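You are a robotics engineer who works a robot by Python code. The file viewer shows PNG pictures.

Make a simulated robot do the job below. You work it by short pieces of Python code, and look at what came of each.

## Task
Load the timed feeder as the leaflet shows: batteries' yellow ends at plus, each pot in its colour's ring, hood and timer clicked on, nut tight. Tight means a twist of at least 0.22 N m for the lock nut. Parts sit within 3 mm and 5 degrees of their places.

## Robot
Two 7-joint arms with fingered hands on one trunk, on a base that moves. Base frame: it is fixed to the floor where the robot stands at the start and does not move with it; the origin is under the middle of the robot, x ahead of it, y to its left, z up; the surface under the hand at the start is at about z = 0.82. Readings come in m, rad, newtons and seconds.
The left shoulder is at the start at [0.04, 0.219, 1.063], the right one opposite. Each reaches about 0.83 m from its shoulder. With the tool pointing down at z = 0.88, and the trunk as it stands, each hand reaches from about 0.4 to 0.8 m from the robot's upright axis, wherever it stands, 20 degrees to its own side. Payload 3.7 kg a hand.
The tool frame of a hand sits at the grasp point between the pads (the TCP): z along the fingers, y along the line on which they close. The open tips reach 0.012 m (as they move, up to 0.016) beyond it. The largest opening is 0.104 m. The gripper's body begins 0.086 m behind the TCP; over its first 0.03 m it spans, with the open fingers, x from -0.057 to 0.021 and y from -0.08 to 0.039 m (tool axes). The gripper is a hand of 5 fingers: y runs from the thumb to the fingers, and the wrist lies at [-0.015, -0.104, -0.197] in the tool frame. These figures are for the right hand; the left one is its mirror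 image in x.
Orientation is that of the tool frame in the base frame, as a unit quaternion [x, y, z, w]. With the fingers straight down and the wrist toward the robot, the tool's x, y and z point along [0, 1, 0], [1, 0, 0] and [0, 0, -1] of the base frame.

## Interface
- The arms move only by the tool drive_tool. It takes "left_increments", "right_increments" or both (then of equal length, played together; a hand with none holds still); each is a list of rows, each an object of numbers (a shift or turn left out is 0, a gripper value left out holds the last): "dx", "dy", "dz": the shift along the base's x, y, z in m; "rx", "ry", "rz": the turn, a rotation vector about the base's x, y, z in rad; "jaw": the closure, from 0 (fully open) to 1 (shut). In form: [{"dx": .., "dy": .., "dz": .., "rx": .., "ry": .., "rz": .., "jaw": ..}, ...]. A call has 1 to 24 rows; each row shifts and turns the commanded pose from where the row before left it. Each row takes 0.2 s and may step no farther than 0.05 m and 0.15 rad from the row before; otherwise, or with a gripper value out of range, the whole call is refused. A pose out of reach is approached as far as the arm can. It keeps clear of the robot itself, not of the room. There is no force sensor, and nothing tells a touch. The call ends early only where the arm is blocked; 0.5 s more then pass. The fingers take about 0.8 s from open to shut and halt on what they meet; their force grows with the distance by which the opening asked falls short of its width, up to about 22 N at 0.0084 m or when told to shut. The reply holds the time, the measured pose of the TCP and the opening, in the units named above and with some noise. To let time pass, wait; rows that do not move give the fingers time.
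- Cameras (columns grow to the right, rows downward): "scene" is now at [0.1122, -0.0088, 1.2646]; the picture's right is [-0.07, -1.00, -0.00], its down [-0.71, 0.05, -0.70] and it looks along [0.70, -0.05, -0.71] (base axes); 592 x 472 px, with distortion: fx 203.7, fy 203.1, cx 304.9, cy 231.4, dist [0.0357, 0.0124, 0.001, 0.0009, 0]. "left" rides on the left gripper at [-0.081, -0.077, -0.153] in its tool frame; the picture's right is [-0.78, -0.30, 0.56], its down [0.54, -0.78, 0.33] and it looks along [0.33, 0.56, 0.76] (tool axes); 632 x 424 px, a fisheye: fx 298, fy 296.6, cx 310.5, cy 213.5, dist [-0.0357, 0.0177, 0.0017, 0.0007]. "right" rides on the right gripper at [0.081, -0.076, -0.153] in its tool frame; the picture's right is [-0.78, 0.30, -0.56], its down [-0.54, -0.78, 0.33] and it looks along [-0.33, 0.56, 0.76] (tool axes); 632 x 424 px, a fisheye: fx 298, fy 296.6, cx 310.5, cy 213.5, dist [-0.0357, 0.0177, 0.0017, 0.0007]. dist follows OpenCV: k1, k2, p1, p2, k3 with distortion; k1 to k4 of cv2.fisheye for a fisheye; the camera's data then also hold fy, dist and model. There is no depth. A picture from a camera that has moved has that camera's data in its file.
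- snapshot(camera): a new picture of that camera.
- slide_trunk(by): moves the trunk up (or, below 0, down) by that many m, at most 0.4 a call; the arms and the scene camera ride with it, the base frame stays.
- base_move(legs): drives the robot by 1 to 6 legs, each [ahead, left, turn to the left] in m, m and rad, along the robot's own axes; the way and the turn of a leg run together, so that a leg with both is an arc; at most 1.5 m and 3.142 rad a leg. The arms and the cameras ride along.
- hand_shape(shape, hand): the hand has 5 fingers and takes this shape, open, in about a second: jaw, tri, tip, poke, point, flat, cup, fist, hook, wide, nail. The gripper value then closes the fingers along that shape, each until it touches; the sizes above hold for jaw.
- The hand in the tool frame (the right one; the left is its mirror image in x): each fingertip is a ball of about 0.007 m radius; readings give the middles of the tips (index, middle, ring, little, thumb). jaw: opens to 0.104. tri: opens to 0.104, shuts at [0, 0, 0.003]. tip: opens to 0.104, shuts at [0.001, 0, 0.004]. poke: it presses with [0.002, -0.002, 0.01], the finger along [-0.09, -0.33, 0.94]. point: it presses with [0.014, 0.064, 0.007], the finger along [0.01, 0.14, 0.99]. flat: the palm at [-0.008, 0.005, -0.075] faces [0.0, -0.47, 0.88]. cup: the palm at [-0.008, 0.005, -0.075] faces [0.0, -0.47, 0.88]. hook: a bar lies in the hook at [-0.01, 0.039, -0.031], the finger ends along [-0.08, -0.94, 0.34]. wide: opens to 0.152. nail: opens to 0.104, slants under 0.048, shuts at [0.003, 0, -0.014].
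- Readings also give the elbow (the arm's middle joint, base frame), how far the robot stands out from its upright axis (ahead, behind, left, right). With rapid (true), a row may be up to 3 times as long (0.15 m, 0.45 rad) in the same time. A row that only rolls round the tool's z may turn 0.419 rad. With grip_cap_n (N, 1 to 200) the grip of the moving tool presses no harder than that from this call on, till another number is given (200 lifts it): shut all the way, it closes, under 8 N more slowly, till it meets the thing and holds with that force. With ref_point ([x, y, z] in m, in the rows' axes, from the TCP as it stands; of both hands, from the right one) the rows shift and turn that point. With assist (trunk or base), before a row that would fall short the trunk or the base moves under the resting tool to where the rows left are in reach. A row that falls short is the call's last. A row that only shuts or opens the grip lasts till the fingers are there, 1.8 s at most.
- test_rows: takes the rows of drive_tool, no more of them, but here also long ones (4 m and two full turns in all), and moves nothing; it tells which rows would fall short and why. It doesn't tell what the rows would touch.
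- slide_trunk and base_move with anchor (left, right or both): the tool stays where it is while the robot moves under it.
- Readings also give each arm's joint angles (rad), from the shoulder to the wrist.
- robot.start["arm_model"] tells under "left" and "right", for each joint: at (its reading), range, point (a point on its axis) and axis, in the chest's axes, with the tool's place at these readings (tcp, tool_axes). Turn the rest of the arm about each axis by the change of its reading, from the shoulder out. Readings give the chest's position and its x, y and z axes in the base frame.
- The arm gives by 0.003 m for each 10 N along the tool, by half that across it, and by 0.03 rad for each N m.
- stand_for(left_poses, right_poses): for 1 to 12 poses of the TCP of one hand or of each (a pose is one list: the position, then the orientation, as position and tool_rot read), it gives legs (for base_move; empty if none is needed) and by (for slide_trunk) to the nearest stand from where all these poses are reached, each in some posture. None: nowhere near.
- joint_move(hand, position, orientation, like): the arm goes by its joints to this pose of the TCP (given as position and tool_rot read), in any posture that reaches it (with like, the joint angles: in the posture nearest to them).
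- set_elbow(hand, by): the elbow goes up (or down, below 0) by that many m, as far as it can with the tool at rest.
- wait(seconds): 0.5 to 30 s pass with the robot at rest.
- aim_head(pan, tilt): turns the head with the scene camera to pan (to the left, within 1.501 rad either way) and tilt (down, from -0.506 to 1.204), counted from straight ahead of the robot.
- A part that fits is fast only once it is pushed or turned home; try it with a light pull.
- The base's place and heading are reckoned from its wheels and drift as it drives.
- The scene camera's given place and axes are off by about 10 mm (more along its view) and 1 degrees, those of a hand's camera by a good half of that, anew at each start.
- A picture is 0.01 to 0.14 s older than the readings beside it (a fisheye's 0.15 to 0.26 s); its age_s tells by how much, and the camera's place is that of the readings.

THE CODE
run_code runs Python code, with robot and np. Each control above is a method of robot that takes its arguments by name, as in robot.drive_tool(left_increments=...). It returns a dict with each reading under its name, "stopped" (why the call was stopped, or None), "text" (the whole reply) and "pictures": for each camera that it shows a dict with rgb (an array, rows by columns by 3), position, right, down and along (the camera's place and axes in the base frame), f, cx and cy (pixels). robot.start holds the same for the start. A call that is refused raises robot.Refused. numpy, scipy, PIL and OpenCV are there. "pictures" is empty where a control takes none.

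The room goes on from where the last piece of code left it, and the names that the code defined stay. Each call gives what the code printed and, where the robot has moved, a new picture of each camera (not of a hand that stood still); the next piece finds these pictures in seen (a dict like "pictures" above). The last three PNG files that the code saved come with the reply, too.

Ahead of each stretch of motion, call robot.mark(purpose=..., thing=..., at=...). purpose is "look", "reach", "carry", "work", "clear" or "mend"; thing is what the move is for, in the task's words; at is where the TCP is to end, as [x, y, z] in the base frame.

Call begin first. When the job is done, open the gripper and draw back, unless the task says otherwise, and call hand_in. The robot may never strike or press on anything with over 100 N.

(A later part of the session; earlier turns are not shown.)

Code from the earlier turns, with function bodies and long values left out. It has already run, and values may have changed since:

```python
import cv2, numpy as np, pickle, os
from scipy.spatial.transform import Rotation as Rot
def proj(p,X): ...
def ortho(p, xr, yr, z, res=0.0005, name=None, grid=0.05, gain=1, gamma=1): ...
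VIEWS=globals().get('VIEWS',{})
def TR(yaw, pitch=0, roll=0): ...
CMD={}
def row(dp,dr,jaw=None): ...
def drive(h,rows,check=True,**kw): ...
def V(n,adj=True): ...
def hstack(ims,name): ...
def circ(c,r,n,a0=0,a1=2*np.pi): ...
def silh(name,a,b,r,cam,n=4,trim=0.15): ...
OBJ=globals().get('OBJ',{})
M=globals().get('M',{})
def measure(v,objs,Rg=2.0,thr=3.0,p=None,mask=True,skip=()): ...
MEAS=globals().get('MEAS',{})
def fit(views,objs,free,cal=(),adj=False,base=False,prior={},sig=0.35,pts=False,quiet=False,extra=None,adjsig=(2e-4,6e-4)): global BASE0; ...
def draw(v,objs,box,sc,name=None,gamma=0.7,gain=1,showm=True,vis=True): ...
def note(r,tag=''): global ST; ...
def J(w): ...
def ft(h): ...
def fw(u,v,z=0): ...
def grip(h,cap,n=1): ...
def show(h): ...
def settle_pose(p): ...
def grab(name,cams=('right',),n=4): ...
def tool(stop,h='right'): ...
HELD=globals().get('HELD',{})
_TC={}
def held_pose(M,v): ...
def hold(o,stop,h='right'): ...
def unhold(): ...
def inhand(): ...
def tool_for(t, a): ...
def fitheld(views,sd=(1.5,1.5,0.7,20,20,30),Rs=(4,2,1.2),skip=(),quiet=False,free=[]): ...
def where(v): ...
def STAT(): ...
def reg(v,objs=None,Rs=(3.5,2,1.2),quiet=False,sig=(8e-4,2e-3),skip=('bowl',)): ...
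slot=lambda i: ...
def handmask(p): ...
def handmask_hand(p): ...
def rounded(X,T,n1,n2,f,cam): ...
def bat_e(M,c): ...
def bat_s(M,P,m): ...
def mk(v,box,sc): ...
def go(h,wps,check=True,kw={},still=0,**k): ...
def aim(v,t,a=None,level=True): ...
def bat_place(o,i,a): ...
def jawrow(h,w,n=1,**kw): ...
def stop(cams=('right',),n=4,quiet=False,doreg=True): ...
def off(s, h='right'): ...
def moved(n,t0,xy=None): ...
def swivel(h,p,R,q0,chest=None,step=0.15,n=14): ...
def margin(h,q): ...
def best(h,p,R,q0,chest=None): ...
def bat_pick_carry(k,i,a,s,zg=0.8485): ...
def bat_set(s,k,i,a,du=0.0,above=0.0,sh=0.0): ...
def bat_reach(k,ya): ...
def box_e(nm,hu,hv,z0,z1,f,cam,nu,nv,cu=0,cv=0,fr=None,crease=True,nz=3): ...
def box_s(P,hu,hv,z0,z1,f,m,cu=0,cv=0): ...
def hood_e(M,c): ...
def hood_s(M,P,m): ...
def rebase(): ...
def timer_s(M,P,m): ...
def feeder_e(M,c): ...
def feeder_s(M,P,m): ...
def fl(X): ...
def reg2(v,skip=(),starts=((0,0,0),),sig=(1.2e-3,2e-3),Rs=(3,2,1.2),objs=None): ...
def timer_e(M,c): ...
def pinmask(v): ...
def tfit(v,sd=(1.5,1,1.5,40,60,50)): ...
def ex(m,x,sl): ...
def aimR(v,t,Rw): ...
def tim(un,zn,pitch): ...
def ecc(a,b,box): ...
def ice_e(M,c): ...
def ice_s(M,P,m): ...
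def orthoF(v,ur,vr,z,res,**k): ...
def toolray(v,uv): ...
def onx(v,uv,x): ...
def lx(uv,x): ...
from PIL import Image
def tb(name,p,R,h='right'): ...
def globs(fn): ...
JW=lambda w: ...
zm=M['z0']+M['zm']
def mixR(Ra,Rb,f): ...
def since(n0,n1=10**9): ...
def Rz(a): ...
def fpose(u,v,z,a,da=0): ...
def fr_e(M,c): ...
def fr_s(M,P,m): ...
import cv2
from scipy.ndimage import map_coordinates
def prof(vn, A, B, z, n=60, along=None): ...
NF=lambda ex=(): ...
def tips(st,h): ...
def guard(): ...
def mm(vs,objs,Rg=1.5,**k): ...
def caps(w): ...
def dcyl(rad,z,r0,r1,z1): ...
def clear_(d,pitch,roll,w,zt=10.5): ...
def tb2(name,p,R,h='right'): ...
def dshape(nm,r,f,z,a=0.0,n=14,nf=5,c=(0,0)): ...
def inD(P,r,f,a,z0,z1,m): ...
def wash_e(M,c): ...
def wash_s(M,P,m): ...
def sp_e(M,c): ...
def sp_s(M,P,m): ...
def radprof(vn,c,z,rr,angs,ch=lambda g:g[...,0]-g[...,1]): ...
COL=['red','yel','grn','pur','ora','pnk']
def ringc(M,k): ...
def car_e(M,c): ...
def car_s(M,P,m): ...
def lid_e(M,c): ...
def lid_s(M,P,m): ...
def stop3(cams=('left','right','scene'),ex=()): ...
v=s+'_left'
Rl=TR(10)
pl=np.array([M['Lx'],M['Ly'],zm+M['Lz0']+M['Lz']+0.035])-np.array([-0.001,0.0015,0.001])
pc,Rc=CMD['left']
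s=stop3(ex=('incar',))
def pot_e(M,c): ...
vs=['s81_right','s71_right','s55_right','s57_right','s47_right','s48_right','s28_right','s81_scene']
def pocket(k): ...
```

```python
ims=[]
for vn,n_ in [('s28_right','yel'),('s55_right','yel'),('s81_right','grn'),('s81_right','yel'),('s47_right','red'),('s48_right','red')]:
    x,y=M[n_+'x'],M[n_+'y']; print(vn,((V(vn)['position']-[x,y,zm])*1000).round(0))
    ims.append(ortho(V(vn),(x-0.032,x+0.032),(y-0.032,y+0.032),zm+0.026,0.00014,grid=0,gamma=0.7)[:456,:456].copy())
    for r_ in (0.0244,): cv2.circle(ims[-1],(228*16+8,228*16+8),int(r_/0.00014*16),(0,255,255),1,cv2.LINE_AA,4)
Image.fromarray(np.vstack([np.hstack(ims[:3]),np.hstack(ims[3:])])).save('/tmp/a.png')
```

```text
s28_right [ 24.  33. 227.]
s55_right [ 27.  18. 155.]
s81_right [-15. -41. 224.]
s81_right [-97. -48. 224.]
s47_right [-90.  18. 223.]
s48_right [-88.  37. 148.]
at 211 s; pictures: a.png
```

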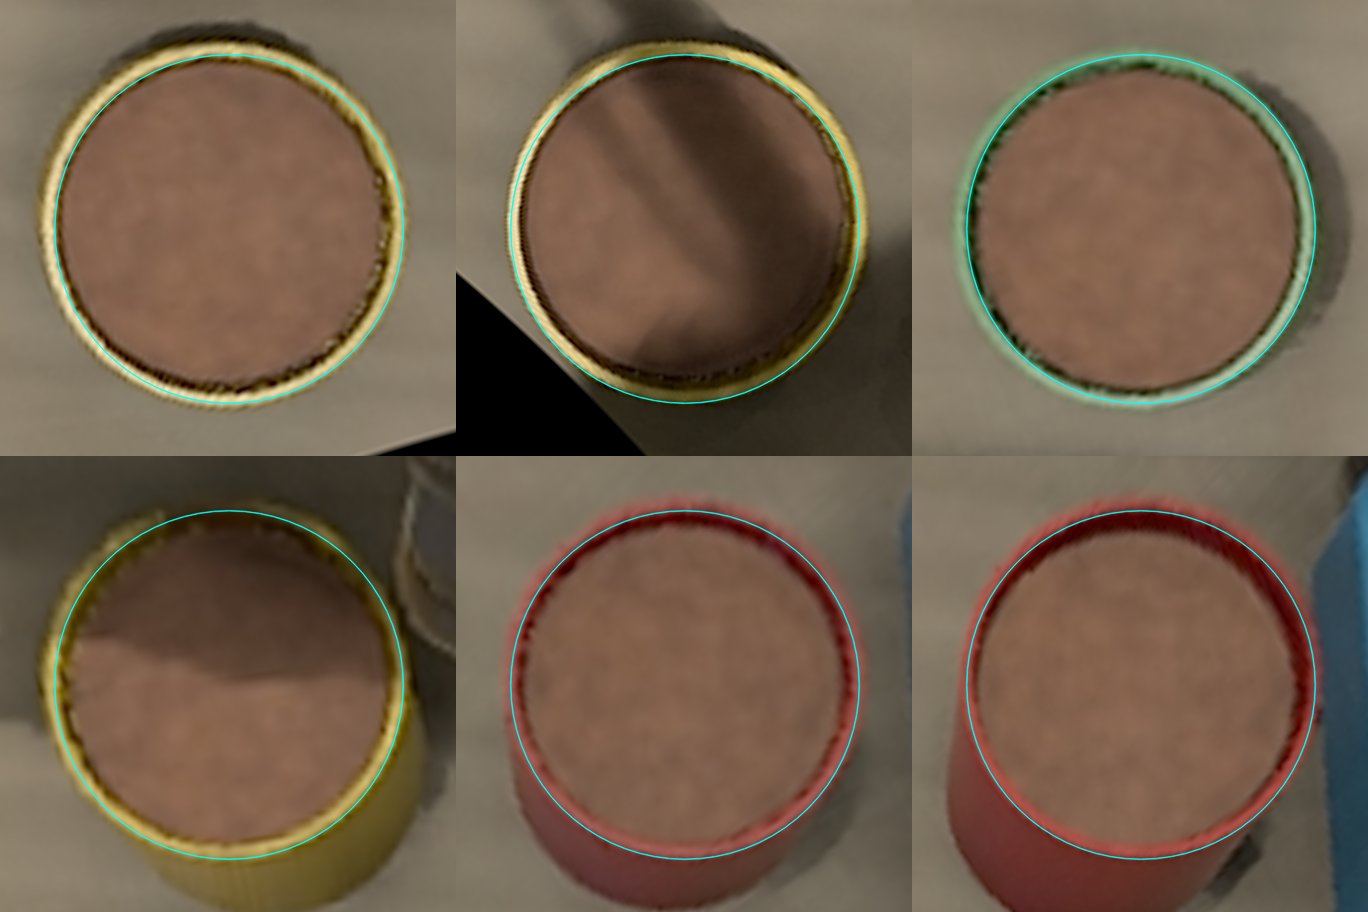

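```python
M.update(pl_=0.0255,pi_=0.0234,pr=0.0247,ph=0.026)
for n_ in COL: M[n_+'x']+=0.0007
M['yely']+=0.0005; M['grny']+=0.0005
def pot_e(M,c):
    E={'to':circ((0,0,M['ph']-0.0005),M['pl_'],28),'ti':circ((0,0,M['ph']),M['pi_'],28),'bo':circ((0,0,0),M['pr'],28)}
    E.update(silh('s',np.array([0,0,0.]),np.array([0,0,M['ph']-0.004]),M['pr'],c,4))
    return E
for n_ in COL: OBJ[n_]['edges']=pot_e
vs=['s81_right','s71_right','s55_right','s57_right','s47_right','s48_right','s28_right','s50_right']
for Rg in (1.3,1.0,1.0):
    mm(vs,NF(),Rg,skip=('bowl','ro','ri')); fit(vs,NF(),['pr','ph','pi_','pl_']+[n_+c_ for n_ in COL for c_ in 'xy'],adj=True,adjsig=(0.0008,0.002),quiet=Rg>1.2)
a=draw('s81_right',['yel','grn'],(120,220,320,330),6); b=draw('s48_right',['red','pur'],(190,90,390,260),6)
Image.fromarray(a).save('/tmp/a.png'); Image.fromarray(b).save('/tmp/b.png')
```

```text
pr 24.8(0.0), ph 26.8(0.0), pi_ 23.4(0.0), pl_ 25.0(0.0), redx 499.5(0.1), redy -543.6(0.1), yelx 653.8(0.1), yely -370.8(0.1), grnx 571.8(0.1), grny -377.7(0.1), purx 588.3(0.1), pury -558.8(0.1), orax 662.9(0.1), oray -606.5(0.1), pnkx 738.4(0.1), pnky -594.6(0.1)
s81_right 406 med 0.18 px [-0.2 -1.1 -0.5  0.7  1.4  2.3]
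s71_right 437 med 0.17 px [1.4 0.1 1.2 0.4 1.7 5.7]
s55_right 287 med 0.20 px [-0.   1.5  0.  -3.3 -1.  -1.7]
s57_right 301 med 0.19 px [ 0.8  1.3 -1.5 -1.9  0.9  0.2]
s47_right 531 med 0.19 px [-0.9 -0.2  0.   2.   0.1  2.5]
s48_right 376 med 0.23 px [-0.6  0.   0.9  2.1  0.   1.9]
s28_right 233 med 0.25 px [-1.2 -1.1 -2.3  2.5 -4.7 -0.5]
s50_right 427 med 0.21 px [-1.2  0.  -1.4  2.4  0.4  2.3]
pr 24.8(0.0), ph 26.8(0.0), pi_ 23.3(0.0), pl_ 25.0(0.0), redx 499.4(0.1), redy -543.6(0.1), yelx 653.8(0.1), yely -370.9(0.1), grnx 571.8(0.1), grny -377.7(0.1), purx 588.1(0.1), pury -558.8(0.1), orax 662.7(0.1), oray -606.5(0.1), pnkx 738.4(0.1), pnky -594.7(0.1)
s81_right 408 med 0.18 px [-0.1 -1.1 -0.6  0.8  1.6  2.4]
s71_right 437 med 0.17 px [1.4 0.2 1.2 0.4 1.7 5.7]
s55_right 289 med 0.18 px [-0.1  1.5  0.  -3.3 -1.2 -1.4]
s57_right 304 med 0.16 px [ 0.9  1.3 -1.4 -1.6  0.8  0.1]
s47_right 531 med 0.19 px [-0.9 -0.3  0.1  2.3  0.2  2.3]
s48_right 375 med 0.23 px [-0.7  0.   0.9  2.3 -0.1  1.7]
s28_right 229 med 0.23 px [-1.2 -1.2 -2.4  2.8 -5.   0.1]
s50_right 428 med 0.21 px [-1.2 -0.1 -1.4  2.9  0.3  2.1]
at 211 s; pictures: a.png, b.png
```

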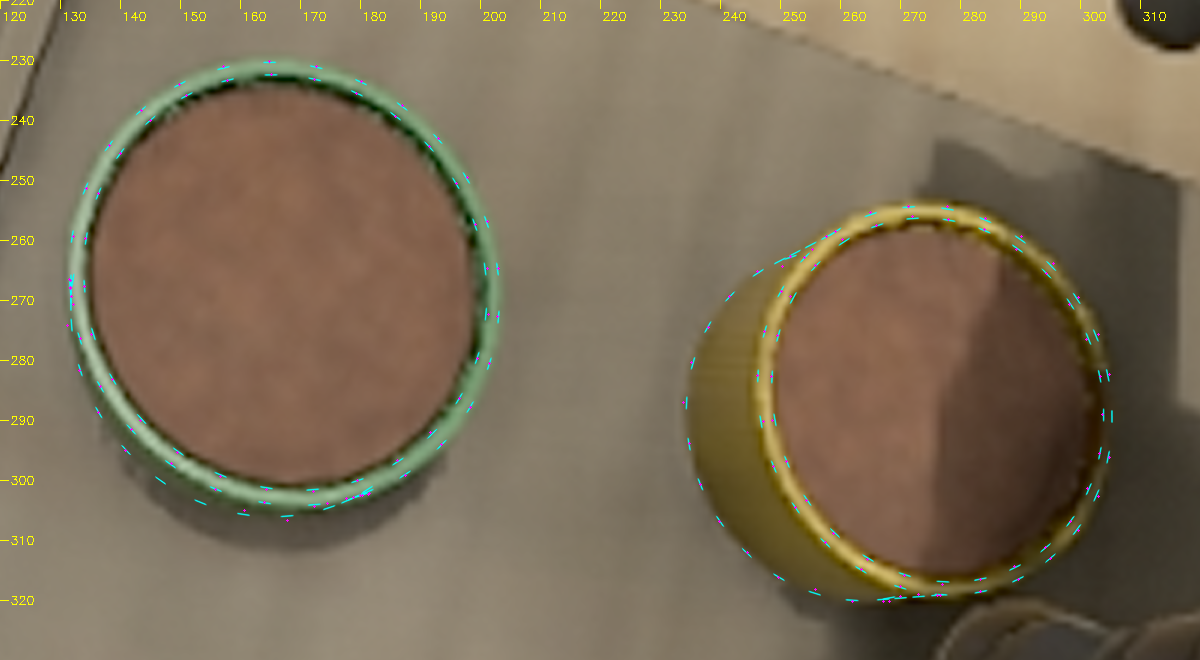

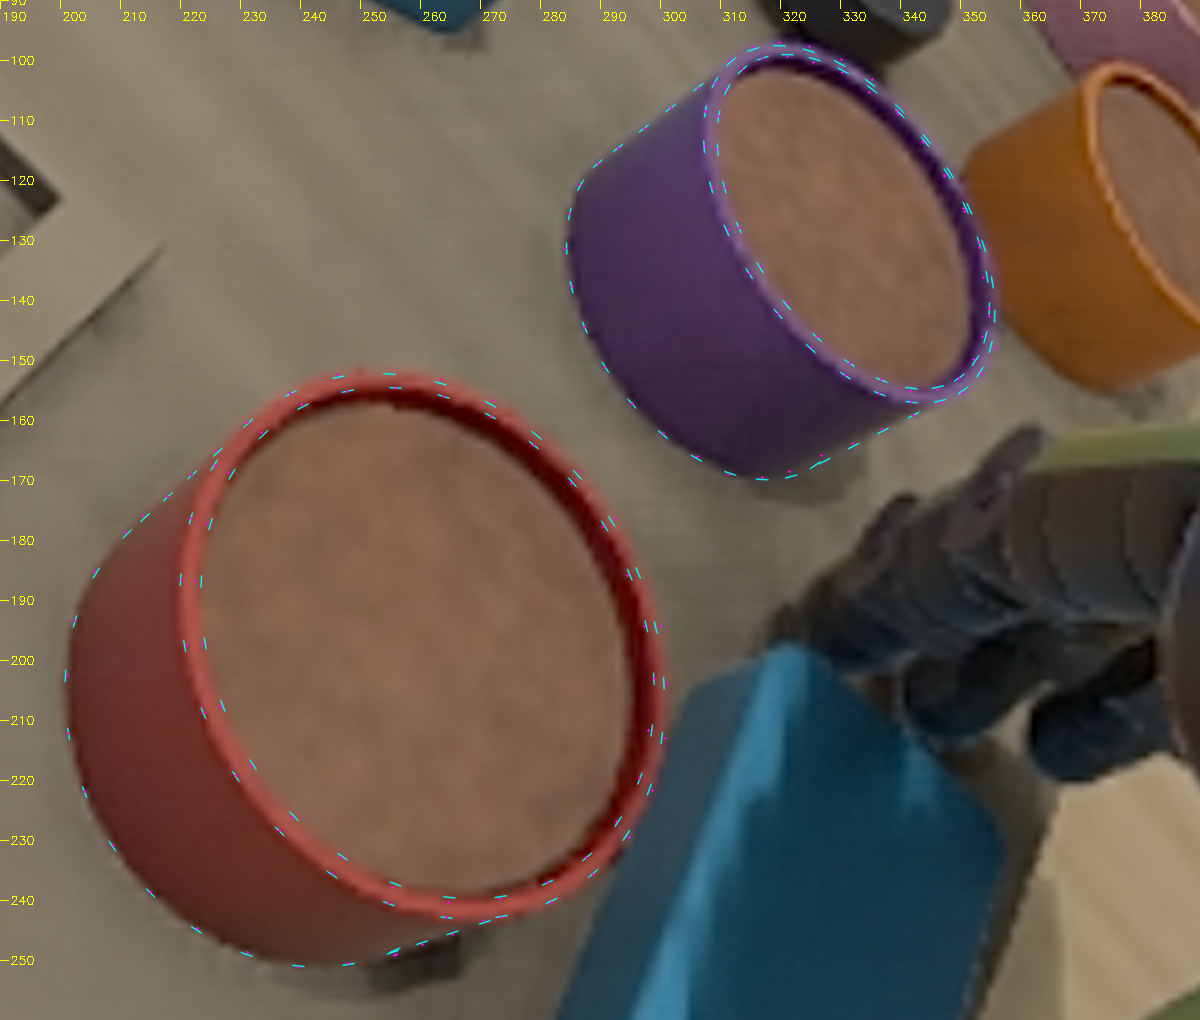

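```python
NAME=dict(red='red pot',yel='yellow pot',grn='green pot',pur='purple pot',ora='orange pot',pnk='pink pot')
OFFR=np.array([0.0006,0.0011,0.0009])
def rstop(ex=()):
    s=stop(doreg=False); reg(s+'_right',objs=NF(ex)); return s
def pot_pose(n_,yaw):
    R_=TR(yaw); return np.array([M[n_+'x'],M[n_+'y'],zm+0.024])-R_.apply([-0.0003,-0.0005,0])-OFFR,R_
def pot_pick(n_,yaw,via):
    pg,R_=pot_pose(n_,yaw)
    robot.mark(purpose='reach',thing=NAME[n_],at=list(pg))
    r=go('right',via+[(pg+np.array([0,0,0.03]),R_),(pg,R_)],v=0.04 if via else 0.02,w=0.12,jaw=J(0.063),jaw_span=(0.2,0.6),vend=0.25,still=1)
    if r is None or r['stopped']: return None
    s0=rstop()
    Tp,Tr_=tool(s0); Tr_=Tr_ if isinstance(Tr_,Rot) else Rot.from_matrix(Tr_)
    d=Tr_.inv().apply(np.array([M[n_+'x'],M[n_+'y'],zm])-Tp); print('pot in tool',(d*1000).round(1))
    if np.hypot(d[0],d[1])>0.004 or abs(d[2]-0.024)>0.003: print('OFF'); return None
    grip('right',9)
    sA=rstop([n_]); hold(n_,sA)
    fitheld([sA+'_right'],sd=(2,2,0.3,5,5,1)); rebase()
    return sA
def pot_carry(n_,yaw,zc,via):
    k=COL.index(n_); t_,Rh=inhand(); Rt=TR(yaw)
    tgt=fw(*pocket(k)); pt=tgt+np.array([0,0,0.0135])-Rt.apply(t_)-OFFR
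    robot.mark(purpose='carry',thing=NAME[n_],at=list(tgt+np.array([0,0,0.024])))
    pc,Rc=CMD['right']; u=(pt-pc)*[1,1,0]; u/=np.linalg.norm(u)
    up=pc+np.array([0,0,0.04]); P=[up]+[np.array([x,y,zc]) for x,y in via]+[np.array([pt[0],pt[1],min(zc,pt[2]+0.035)])-0.004*u,pt]
    L=np.cumsum([0]+[np.linalg.norm(a-b) for a,b in zip(P[1:],P[:-1])]); fr_=np.clip(L/L[-2],0,1)
    r=go('right',[(p_,mixR(Rc,Rt,f_)) for p_,f_ in zip(P,fr_)],v=0.036,w=0.11,vstart=0.35,vend=0.25,still=2)
    if r is None or r['stopped']: return None
    s=rstop(); v=s+'_right'
    fitheld([v],sd=(1,1,0.7,30,30,1)); p_,R_=where(v); print('err to pocket',((p_-pocket(k))*1000).round(1))
    draw(v,['held','incar'],(230,180,400,360),5,'/tmp/a.png',gamma=0.7)
    return v
sA=pot_pick('yel',75,[])
if sA: v=pot_carry('yel',95,0.935,[(0.635,-0.32),(0.575,-0.17)])
```

```text
right t 212.1 pos [ 0.6535 -0.3719  0.8522] yaw 75.1 err mm [ 0.5 -0.5  0.1] rot mrad [3. 4. 1.] open 0.0635 q [ 1.35  0.89 -1.45  1.42  1.96 -1.06 -0.94]

s82_right 374 med 0.19 px [0.1 0.7 1.2 0.6 2.  1.4]
pot in tool [-1.  -0.1 24.3]
right t 213.4 pos [ 0.6535 -0.3721  0.8525] yaw 75.1 err mm [ 0.5 -0.7  0.4] rot mrad [3. 4. 1.] open 0.0433 q [ 1.35  0.89 -1.45  1.42  1.96 -1.06 -0.94]
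tips [[9.4, 27.5, 3.7], [-8.5, 29.1, 3.6], [-24.9, -7.1, -58.2], [-36.5, -7.4, -63.1], [0.3, -31.8, 2.0]]

s83_right 317 med 0.19 px [0.  0.5 0.6 0.3 0.4 1.5]
in hand [-0.7  0.2 24.2]
hx -0.1(0.2), hy -1.9(0.2), hz -0.0(0.3), hrx -0.1(4.3), hry -1.1(4.0), hrz -0.0(1.0)
s83_right 42 med 0.22 px 
right t 216.6 pos [ 0.542  -0.0873  0.8938] yaw 95.3 err mm [-0.3  0.9  0.3] rot mrad [-2. -2.  5.] open 0.042 q [ 1.5   0.38 -1.58  1.68  1.76 -0.94 -0.44]

s84_right 562 med 0.28 px [ 0.6 -1.8 -0.1  0.7  2.2  4.8]
hx 0.2(0.2), hy 1.0(0.3), hz -0.1(0.5), hrx 1.0(7.7), hry 1.3(6.5), hrz -0.0(1.0)
s84_right 43 med 0.32 px 
held in feeder frame mm [-36.  -63.4  42.5] yaw,pitch,roll deg [25.97 -0.15 -0.28]
err to pocket [-1.1 -0.5 12.8]
at 217 s; pictures: scene, right, a.png
```

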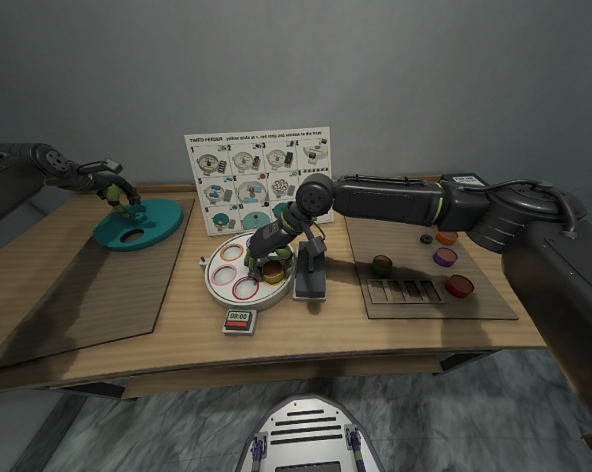

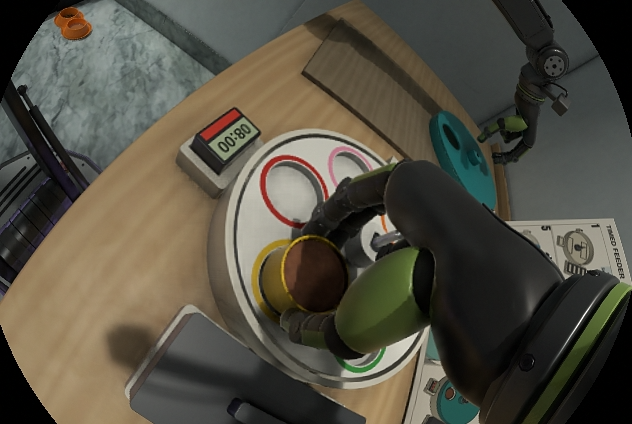

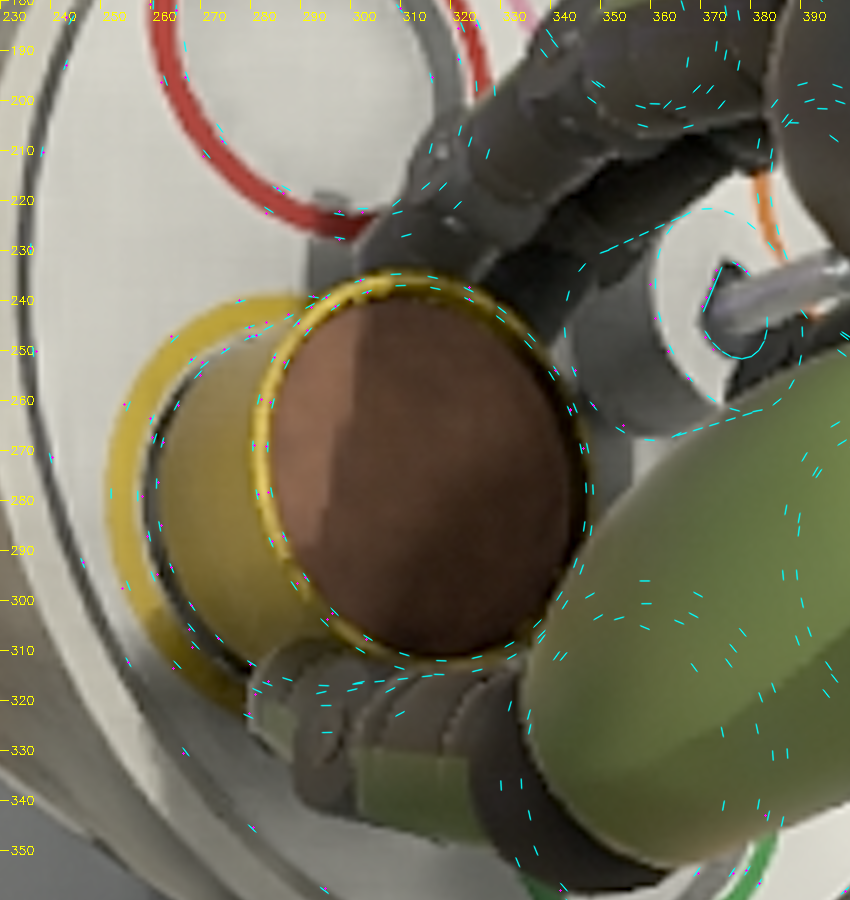

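```python
import itertools
HK=('hx','hy','hz','hrx','hry','hrz')
def resid(v,o='held',cap=0.8):
    m=measure(v,[o],1.0); return m
m_=measure(v,['held'],1.0); print(type(m_), (list(m_.items())[0] if isinstance(m_,dict) else m_[0]))
draw(v,['held'],(250,225,360,325),10,'/tmp/a.png',gamma=0.6);
```

```text
<class 'list'> ('held', 'to', np.int64(1), array([346.54265343, 269.71281199]), array([ 0.97685812, -0.21388832]), 1)
at 217 s; pictures: a.png
```

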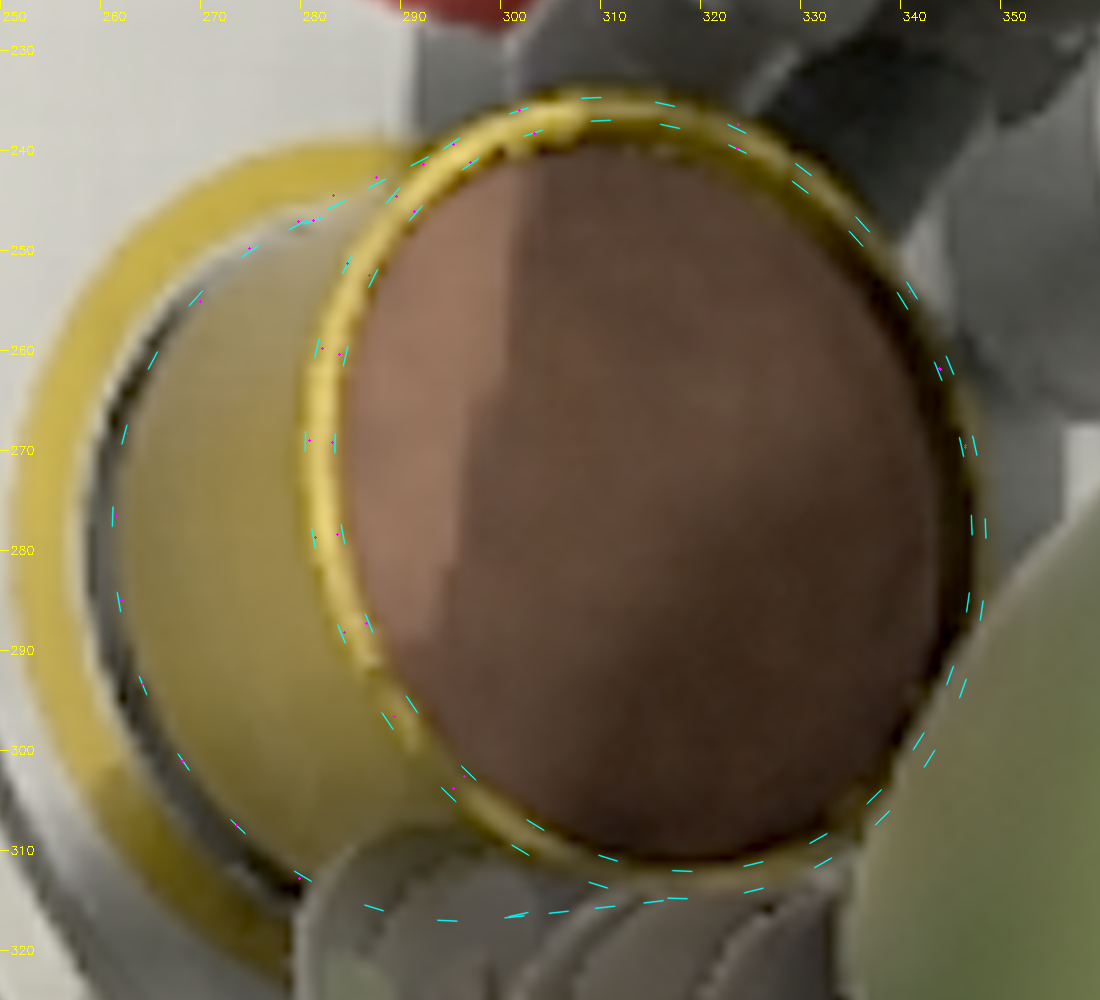

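```python
vs=[v,'s81_scene','s81_right']
mm(vs[:1],NF(),1.2,skip=('bowl',)); mm(vs[1:],NF(),1.2,skip=('bowl','ro','ri'))
fit(vs,NF(),['iCu','iCv','iCa','iCz','Cp','Cd','Co','Ci','Crh','Cc'],adj=True,adjsig=(0.0008,0.002))
def pot_down(n_,v,gap=0.0005):
    k=COL.index(n_); p_,R_=where(v); e=pocket(k)-p_
    d=fw(*e)-fw(0,0,0); print('corr',(d*1000).round(1))
    pc,Rc=CMD['right']
    r=go('right',[(pc+np.array([d[0],d[1],-0.002]),Rc),(pc+d+np.array([0,0,gap]),Rc)],v=0.0035,still=2)
    s=rstop(); v=s+'_right'
    fitheld([v],sd=(1,1,1.5,50,50,1)); p_,R_=where(v); e=p_-pocket(k); print('err to pocket',(e*1000).round(1))
    draw(v,['held','incar'],(240,210,370,340),7,'/tmp/a.png',gamma=0.7)
    return v,e
v,e=pot_down('yel',v)
```

```text
iCu -0.3(0.1), iCv -0.1(0.1), iCa 19.5(0.8), iCz 27.2(0.1), Cp 25.6(0.1), Cd 2.8(0.1), Co 31.3(0.1), Ci 27.1(0.1), Crh 0.8(0.1), Cc 72.0(0.1)
s84_right 564 med 0.23 px [ 0.5 -1.9 -0.2  0.8  2.   4.9]
s81_scene 1097 med 0.19 px [-0.5 -0.2 -0.3 -0.6 -0.2  1.5]
s81_right 413 med 0.18 px [-0.1 -1.1 -0.6  0.9  1.5  2.5]
held in feeder frame mm [-36.1 -63.5  42.4] yaw,pitch,roll deg [25.97 -0.16 -0.28]
corr [  1.    0.3 -12.5]
right t 218.1 pos [ 0.5442 -0.0876  0.8816] yaw 95.3 err mm [0.8 0.3 0. ] rot mrad [ 0. -2.  5.] open 0.042 q [ 1.48  0.37 -1.59  1.67  1.75 -0.93 -0.46]

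s85_right 541 med 0.28 px [-0.  -0.3 -0.1 -0.9  2.2  3.3]
hx 0.8(0.5), hy 1.1(0.6), hz -0.1(0.8), hrx -3.6(10.7), hry 23.5(8.8), hrz 0.0(1.0)
s85_right 33 med 0.35 px 
held in feeder frame mm [-35.5 -62.5  30.5] yaw,pitch,roll deg [25.86  0.97  0.31]
err to pocket [-0.4  0.6  0.5]
at 218 s; pictures: scene, right, a.png
```

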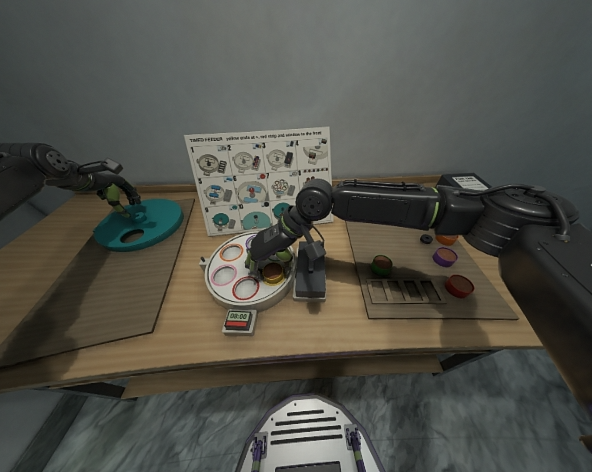

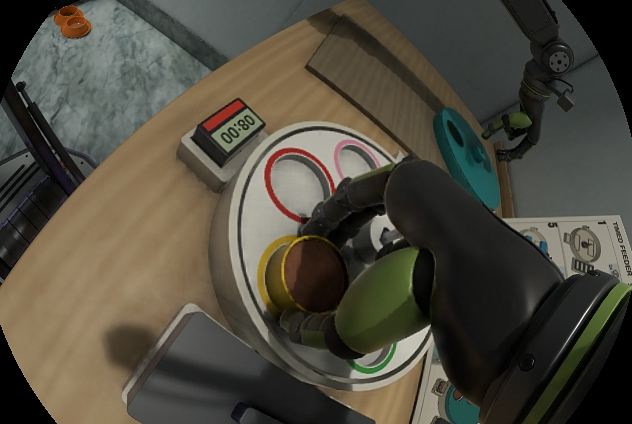

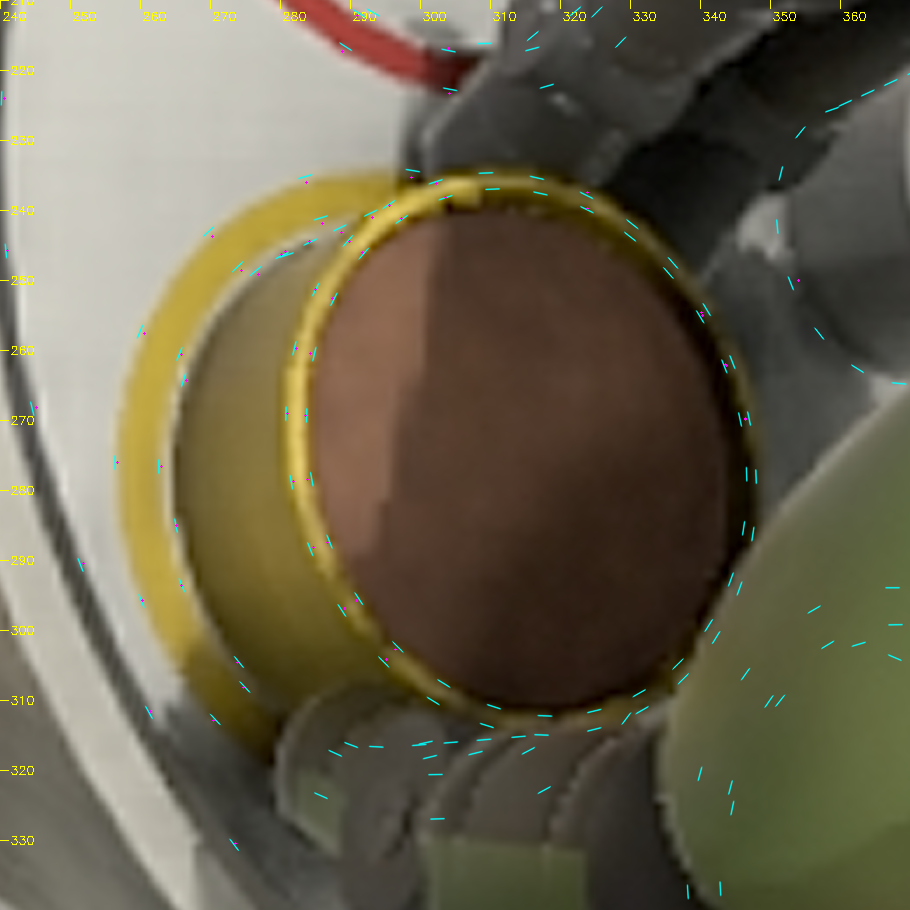

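```python
def pot_release(n_):
    k=COL.index(n_); pc,Rc=CMD['right']
    robot.mark(purpose='clear',thing=NAME[n_],at=list(pc+np.array([0,0,0.04])))
    r=drive('right',[row([0,0,-0.0007],[0,0,0]),row([0,0,0],[0,0,0],J(0.057))],grip_cap_n=200)
    unhold(); q=pocket(k)
    M.update({'i'+n_+'u':q[0],'i'+n_+'v':q[1],'i'+n_+'z':q[2]})
    n0=int([x for x in VIEWS if x.endswith('right')][-1].split('_')[0][1:])+1
    OBJ['in'+n_]=dict(pose=fpose('i'+n_+'u','i'+n_+'v','i'+n_+'z','zero'),edges=pot_e,solid=OBJ[n_]['solid'],views=since(n0))
    pc,Rc=CMD['right']; return [(pc+np.array([0,0,0.035]),Rc)]
via=pot_release('yel')
sA=pot_pick('grn',72,via+[(np.array([0.552,-0.17,0.93]),TR(88)),(np.array([0.568,-0.33,0.92]),TR(75))])
if sA: v=pot_carry('grn',65,0.935,[(0.578,-0.33),(0.606,-0.17)])
```

```text
right t 219.6 pos [ 0.5441 -0.0876  0.8815] yaw 95.3 err mm [0.7 0.3 0.6] rot mrad [ 0. -2.  5.] open 0.0572 q [ 1.48  0.37 -1.59  1.67  1.75 -0.93 -0.46]
right t 222.9 pos [ 0.57   -0.378   0.8522] yaw 72.3 err mm [-1.1  0.2  0.1] rot mrad [-0. -0.  5.] open 0.062 q [ 1.34  1.14 -1.52  1.82  1.86 -0.92 -0.75]

s86_right 450 med 0.23 px [ 0.8 -0.4  0.2 -2.1  1.   1.8]
pot in tool [-0.5  0.5 23.6]
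right t 224.2 pos [ 0.5699 -0.3776  0.8521] yaw 72.3 err mm [-1.2  0.6 -0. ] rot mrad [-0. -0.  5.] open 0.0444 q [ 1.34  1.14 -1.52  1.82  1.86 -0.92 -0.74]
tips [[9.3, 28.7, 3.4], [-10.0, 29.4, 4.2], [-25.1, -7.0, -58.9], [-35.6, -7.4, -65.1], [-0.5, -29.9, 3.1]]

s87_right 394 med 0.22 px [ 0.2  1.1 -0.2 -1.9 -0.3 -0.3]
in hand [-1.3 -1.  23.2]
hx 0.5(0.2), hy -1.2(0.2), hz -0.0(0.3), hrx -0.0(4.3), hry -1.7(3.9), hrz 0.0(1.0)
s87_right 43 med 0.20 px 
right t 228.0 pos [ 0.6152 -0.0922  0.8926] yaw 65.2 err mm [ 0.1  1.1 -0.2] rot mrad [1. 4. 3.] open 0.0437 q [ 1.55  0.36 -1.64  1.61  1.46 -0.85  0.14]

s88_right 881 med 0.30 px [-0.3 -0.   0.6  0.3  1.2  0.2]
hx 1.6(0.3), hy -1.5(0.3), hz 0.1(0.5), hrx 54.4(9.6), hry 30.8(7.1), hrz -0.0(1.0)
s88_right 38 med 0.44 px 
held in feeder frame mm [ 33.8 -62.3  42.8] yaw,pitch,roll deg [-1.55  2.86 -2.29]
err to pocket [-3.1 -0.6 12.8]
at 228 s; pictures: scene, right, a.png
```

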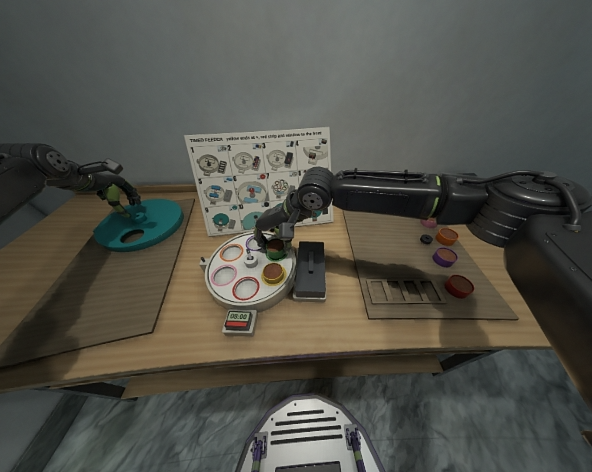

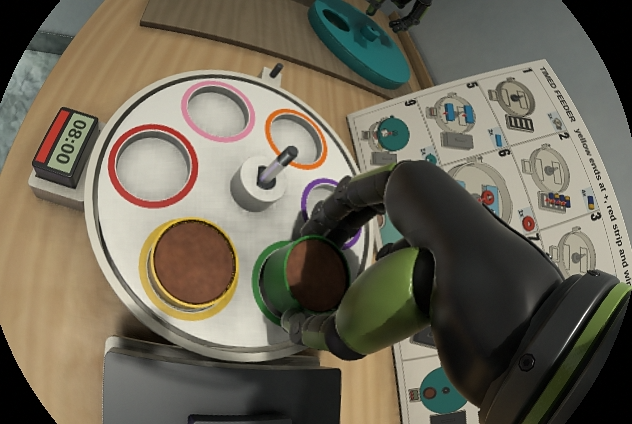

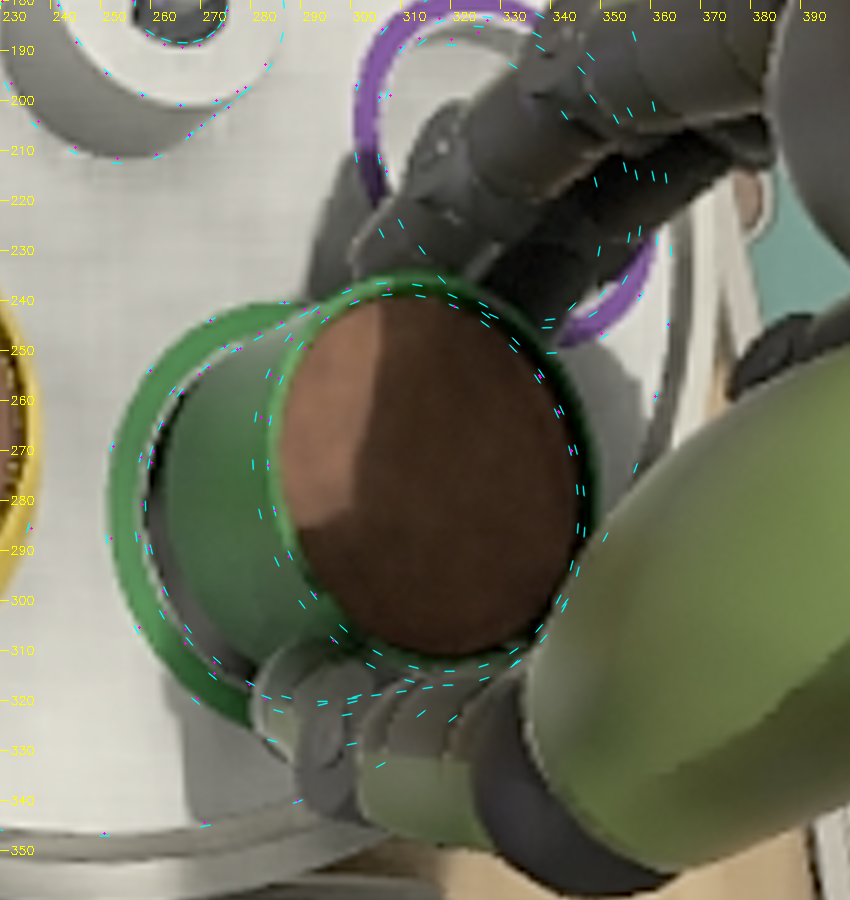

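```python
from scipy.ndimage import gaussian_filter
def potfit(v,rng=0.0025,quiet=False,sd=(0.5,0.5,0.4,8,8,1)):
    for k in HK: M[k]=0.0
    p=V(v); g=np.sqrt(p['rgb'].astype(float)); G=[(gaussian_filter(g[...,c],0.6,order=(0,1)),gaussian_filter(g[...,c],0.6,order=(1,0))) for c in range(3)]
    _TC.clear(); t,R_=OBJ['held']['pose'](M,v); cam=(p['position']-t)@R_
    r=M['pr']; E=dict(to=circ((0,0,M['ph']-0.0005),M['pl_'],90),ti=circ((0,0,M['ph']),M['pi_'],90),bo=circ((0,0,0),r,90))
    E.update(silh('s',np.array([0,0,0.]),np.array([0,0,M['ph']-0.004]),r,cam,8))
    Xs=[];Ts=[]
    for k,(X,T) in E.items():
        if k=='bo': ok=((cam[:2]-X[:,:2])*X[:,:2]).sum(1)>0; X,T=X[ok],T[ok]
        Xs.append(X@R_.T+t); Ts.append(T@R_.T)
    X=np.vstack(Xs);T=np.vstack(Ts); uv=proj(p,X)
    ok=~((uv[:,1]>306)&(uv[:,0]>277)&(uv[:,0]<305))&~(uv[:,1]>314)&~((uv[:,0]>333)&(uv[:,1]>283))
    X,T=X[ok],T[ok]; d=proj(p,X+T*1e-4)-proj(p,X); n=np.c_[-d[:,1],d[:,0]]; n/=np.linalg.norm(n,axis=1)[:,None]
    Tp,Tr_=tool(v.split('_')[0]); Tr_=Tr_ if isinstance(Tr_,Rot) else Rot.from_matrix(Tr_)
    gr=np.arange(-rng,rng+1e-9,0.000125); S=np.zeros((len(gr),len(gr)))
    for i,a in enumerate(gr):
        for j,b in enumerate(gr):
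            u=proj(p,X+Tr_.apply([a,b,0])); co=[u[:,1],u[:,0]]
            m=sum((map_coordinates(gx,co,order=1)*n[:,0]+map_coordinates(gy,co,order=1)*n[:,1])**2 for gx,gy in G)
            S[i,j]=(m**0.25).mean()
    i,j=np.unravel_index(S.argmax(),S.shape); M['hx'],M['hy']=gr[i],gr[j]
    if not quiet: print('potfit',(gr[i]*1000).round(2),(gr[j]*1000).round(2),'score',S.max().round(2),'median',np.median(S).round(2))
    return S
S=potfit(v); p_,R_=where(v); print('err',((p_-pocket(2))*1000).round(1), inhand()[0]*1000)
MEAS[v]=[]
a=draw(v,['held'],(250,225,360,325),8,gamma=0.6)
hstack([a,cv2.resize(np.uint8(255*(S-S.min())/np.ptp(S))[...,None].repeat(3,2),(410,410),interpolation=cv2.INTER_NEAREST)],'/tmp/a.png')
```

```text
potfit -0.37 1.88 score 1.3 median 0.98
held in feeder frame mm [ 36.8 -59.8  42.9] yaw,pitch,roll deg [-1.5   0.23  0.15]
err [-0.1  1.9 12.9] [-1.17560716 -0.34859393 23.18256617]
at 228 s; pictures: a.png
```

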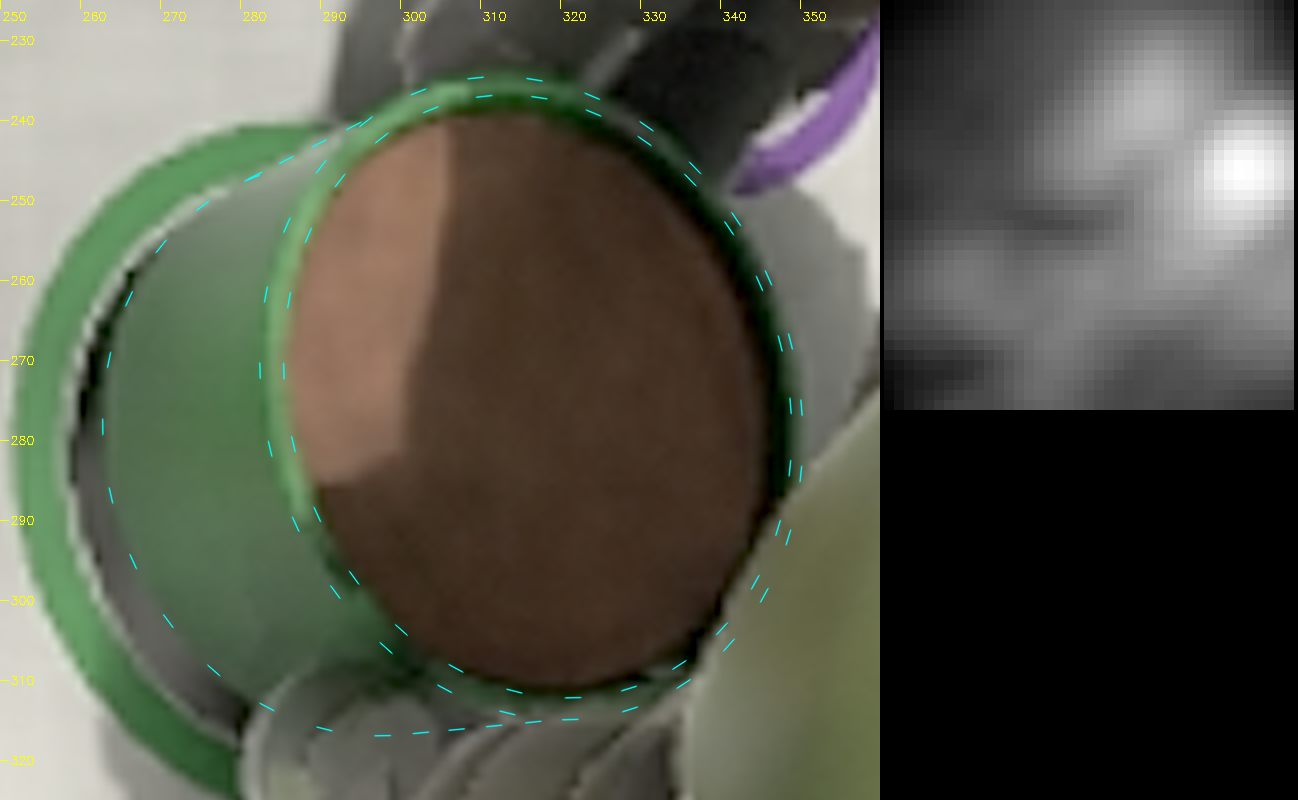

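```python
def pot_down(n_,v,gap=0.0005):
    k=COL.index(n_); p_,R_=where(v); e=pocket(k)-p_; rebase()
    d=fw(*e)-fw(0,0,0); print('corr',(d*1000).round(1))
    pc,Rc=CMD['right']
    r=go('right',[(pc+np.array([d[0],d[1],-0.002]),Rc),(pc+d+np.array([0,0,gap]),Rc)],v=0.0035,still=2)
    s=rstop(); v=s+'_right'
    S=potfit(v,0.002); p_,R_=where(v); e=p_-pocket(k); print('err to pocket',(e*1000).round(1))
    draw(v,['held'],(240,210,370,340),7,'/tmp/a.png',gamma=0.7)
    return v,e
v,e=pot_down('grn',v)
```

```text
held in feeder frame mm [ 36.8 -59.8  42.9] yaw,pitch,roll deg [-1.5   0.23  0.15]
corr [ -0.   -1.9 -12.9]
right t 229.7 pos [ 0.6148 -0.0946  0.8817] yaw 65.2 err mm [-0.3  0.6  1.4] rot mrad [1. 4. 3.] open 0.0436 q [ 1.53  0.37 -1.65  1.61  1.44 -0.83  0.14]

s89_right 847 med 0.26 px [-0.1 -1.  -0.3  0.3  1.   7.2]
potfit 0.25 0.0 score 1.23 median 1.03
held in feeder frame mm [ 36.9 -62.5  30.6] yaw,pitch,roll deg [-1.11  0.19  0.19]
err to pocket [-0.  -0.8  0.7]
at 230 s; pictures: scene, right, a.png
```

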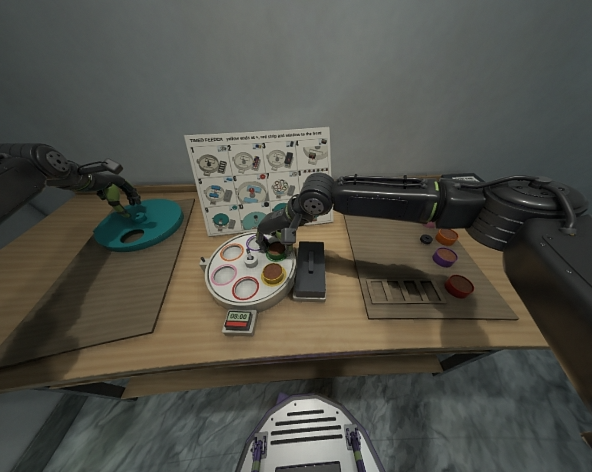

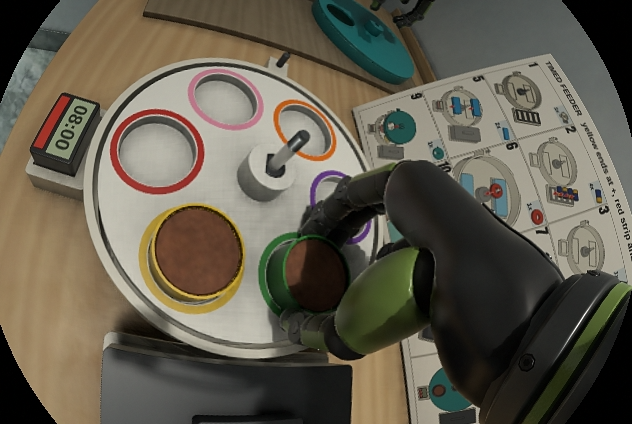

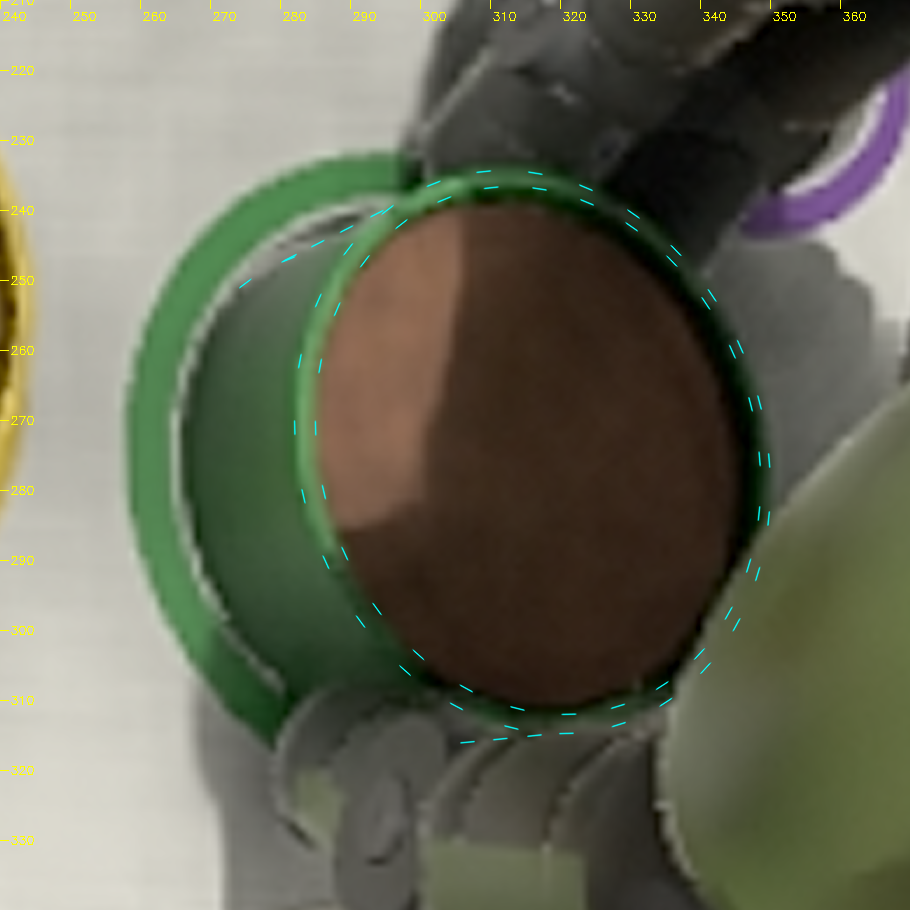

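```python
def pot_pick(n_,yaw,via):
    pg,R_=pot_pose(n_,yaw)
    robot.mark(purpose='reach',thing=NAME[n_],at=list(pg))
    r=go('right',via+[(pg+np.array([0,0,0.03]),R_),(pg,R_)],v=0.042,w=0.12,jaw=J(0.063),jaw_span=(0.2,0.6),vstart=0.35,vend=0.25,still=1)
    if r is None or r['stopped']: return None
    s0=rstop()
    Tp,Tr_=tool(s0); Tr_=Tr_ if isinstance(Tr_,Rot) else Rot.from_matrix(Tr_)
    d=Tr_.inv().apply(np.array([M[n_+'x'],M[n_+'y'],zm])-Tp); print('pot in tool',(d*1000).round(1))
    if np.hypot(d[0],d[1])>0.004 or abs(d[2]-0.024)>0.003: print('OFF'); return None
    grip('right',9)
    sA=rstop([n_]); hold(n_,sA)
    HELD['t']=np.array([-0.0008,-0.0005,0.5*(HELD['t'][2]+d[2])])
    return sA
def pot_carry(n_,yaw,zc,via):
    k=COL.index(n_); t_,Rh=inhand(); Rt=TR(yaw)
    tgt=fw(*pocket(k)); pt=tgt+np.array([0,0,0.0135])-Rt.apply(t_)-OFFR
    robot.mark(purpose='carry',thing=NAME[n_],at=list(tgt+np.array([0,0,0.024])))
    pc,Rc=CMD['right']; u=(pt-pc)*[1,1,0]; u/=np.linalg.norm(u)
    up=pc+np.array([0,0,0.04]); P=[up]+[np.array([x,y,zc]) for x,y in via]+[np.array([pt[0],pt[1],max(zc-0.008,pt[2]+0.035)])-0.004*u,pt]
    L=np.cumsum([0]+[np.linalg.norm(a-b) for a,b in zip(P[1:],P[:-1])]); fr_=np.clip(L/L[-2],0,1)
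    r=go('right',[(p_,mixR(Rc,Rt,f_)) for p_,f_ in zip(P,fr_)],v=0.038,w=0.11,vstart=0.35,vend=0.25,still=2)
    if r is None or r['stopped']: return None
    s=rstop(); v=s+'_right'
    potfit(v); p_,R_=where(v); print('err to pocket',((p_-pocket(k))*1000).round(1))
    MEAS[v]=[]; draw(v,['held','incar'],(230,180,400,360),5,'/tmp/a.png',gamma=0.7)
    return v
via=pot_release('grn')
sA=pot_pick('red',62,via+[(np.array([0.60,-0.18,0.932]),TR(65)),(np.array([0.522,-0.49,0.918]),TR(62))])
if sA: v=pot_carry('red',62,0.938,[(0.515,-0.49),(0.535,-0.30),(0.52,-0.12)])
```

```text
right t 231.2 pos [ 0.6147 -0.0952  0.8794] yaw 65.2 err mm [-0.4 -0.  -0.2] rot mrad [1. 4. 3.] open 0.0566 q [ 1.52  0.37 -1.65  1.61  1.44 -0.83  0.14]
right t 235.3 pos [ 0.497  -0.5424  0.8516] yaw 62.0 err mm [-1.7  1.7 -0.5] rot mrad [ 0.  2. -0.] open 0.0609 q [ 1.29  1.59 -1.53  1.82  2.1  -0.96 -1.1 ]

s90_right 107 med 0.13 px [ 0.5 -1.9  0.1  0.9 -0.1  0.2]
pot in tool [-1.1  1.  23.3]
right t 236.6 pos [ 0.497  -0.5425  0.8517] yaw 62.0 err mm [-1.7  1.6 -0.4] rot mrad [ 2. -0. -0.] open 0.0438 q [ 1.29  1.59 -1.53  1.82  2.1  -0.96 -1.1 ]
tips [[9.3, 28.7, 3.6], [-8.8, 29.4, 4.1], [-24.6, -6.4, -58.1], [-36.3, -7.5, -63.8], [0.0, -29.8, 3.5]]

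s91_right 59 med 0.11 px [ 0.4  0.6  0.4 -0.8  1.3 -0.7]
in hand [-2.2 -0.7 23.5]
right t 241.7 pos [ 0.5124 -0.0243  0.8938] yaw 62.0 err mm [ 0.8 -0.   0.8] rot mrad [ 0.  0. -0.] open 0.0425 q [ 1.46  0.21 -1.57  1.87  1.07 -1.05  0.68]

s92_right 609 med 0.26 px [ 0.1  0.8 -0.2 -0.8  0.6  3. ]
potfit -1.37 0.75 score 1.31 median 0.97
held in feeder frame mm [-70.7  -1.1  42.4] yaw,pitch,roll deg [ 5.75 -0.01 -0.08]
err to pocket [ 1.5  0.4 12.4]
at 242 s; pictures: scene, right, a.png
```

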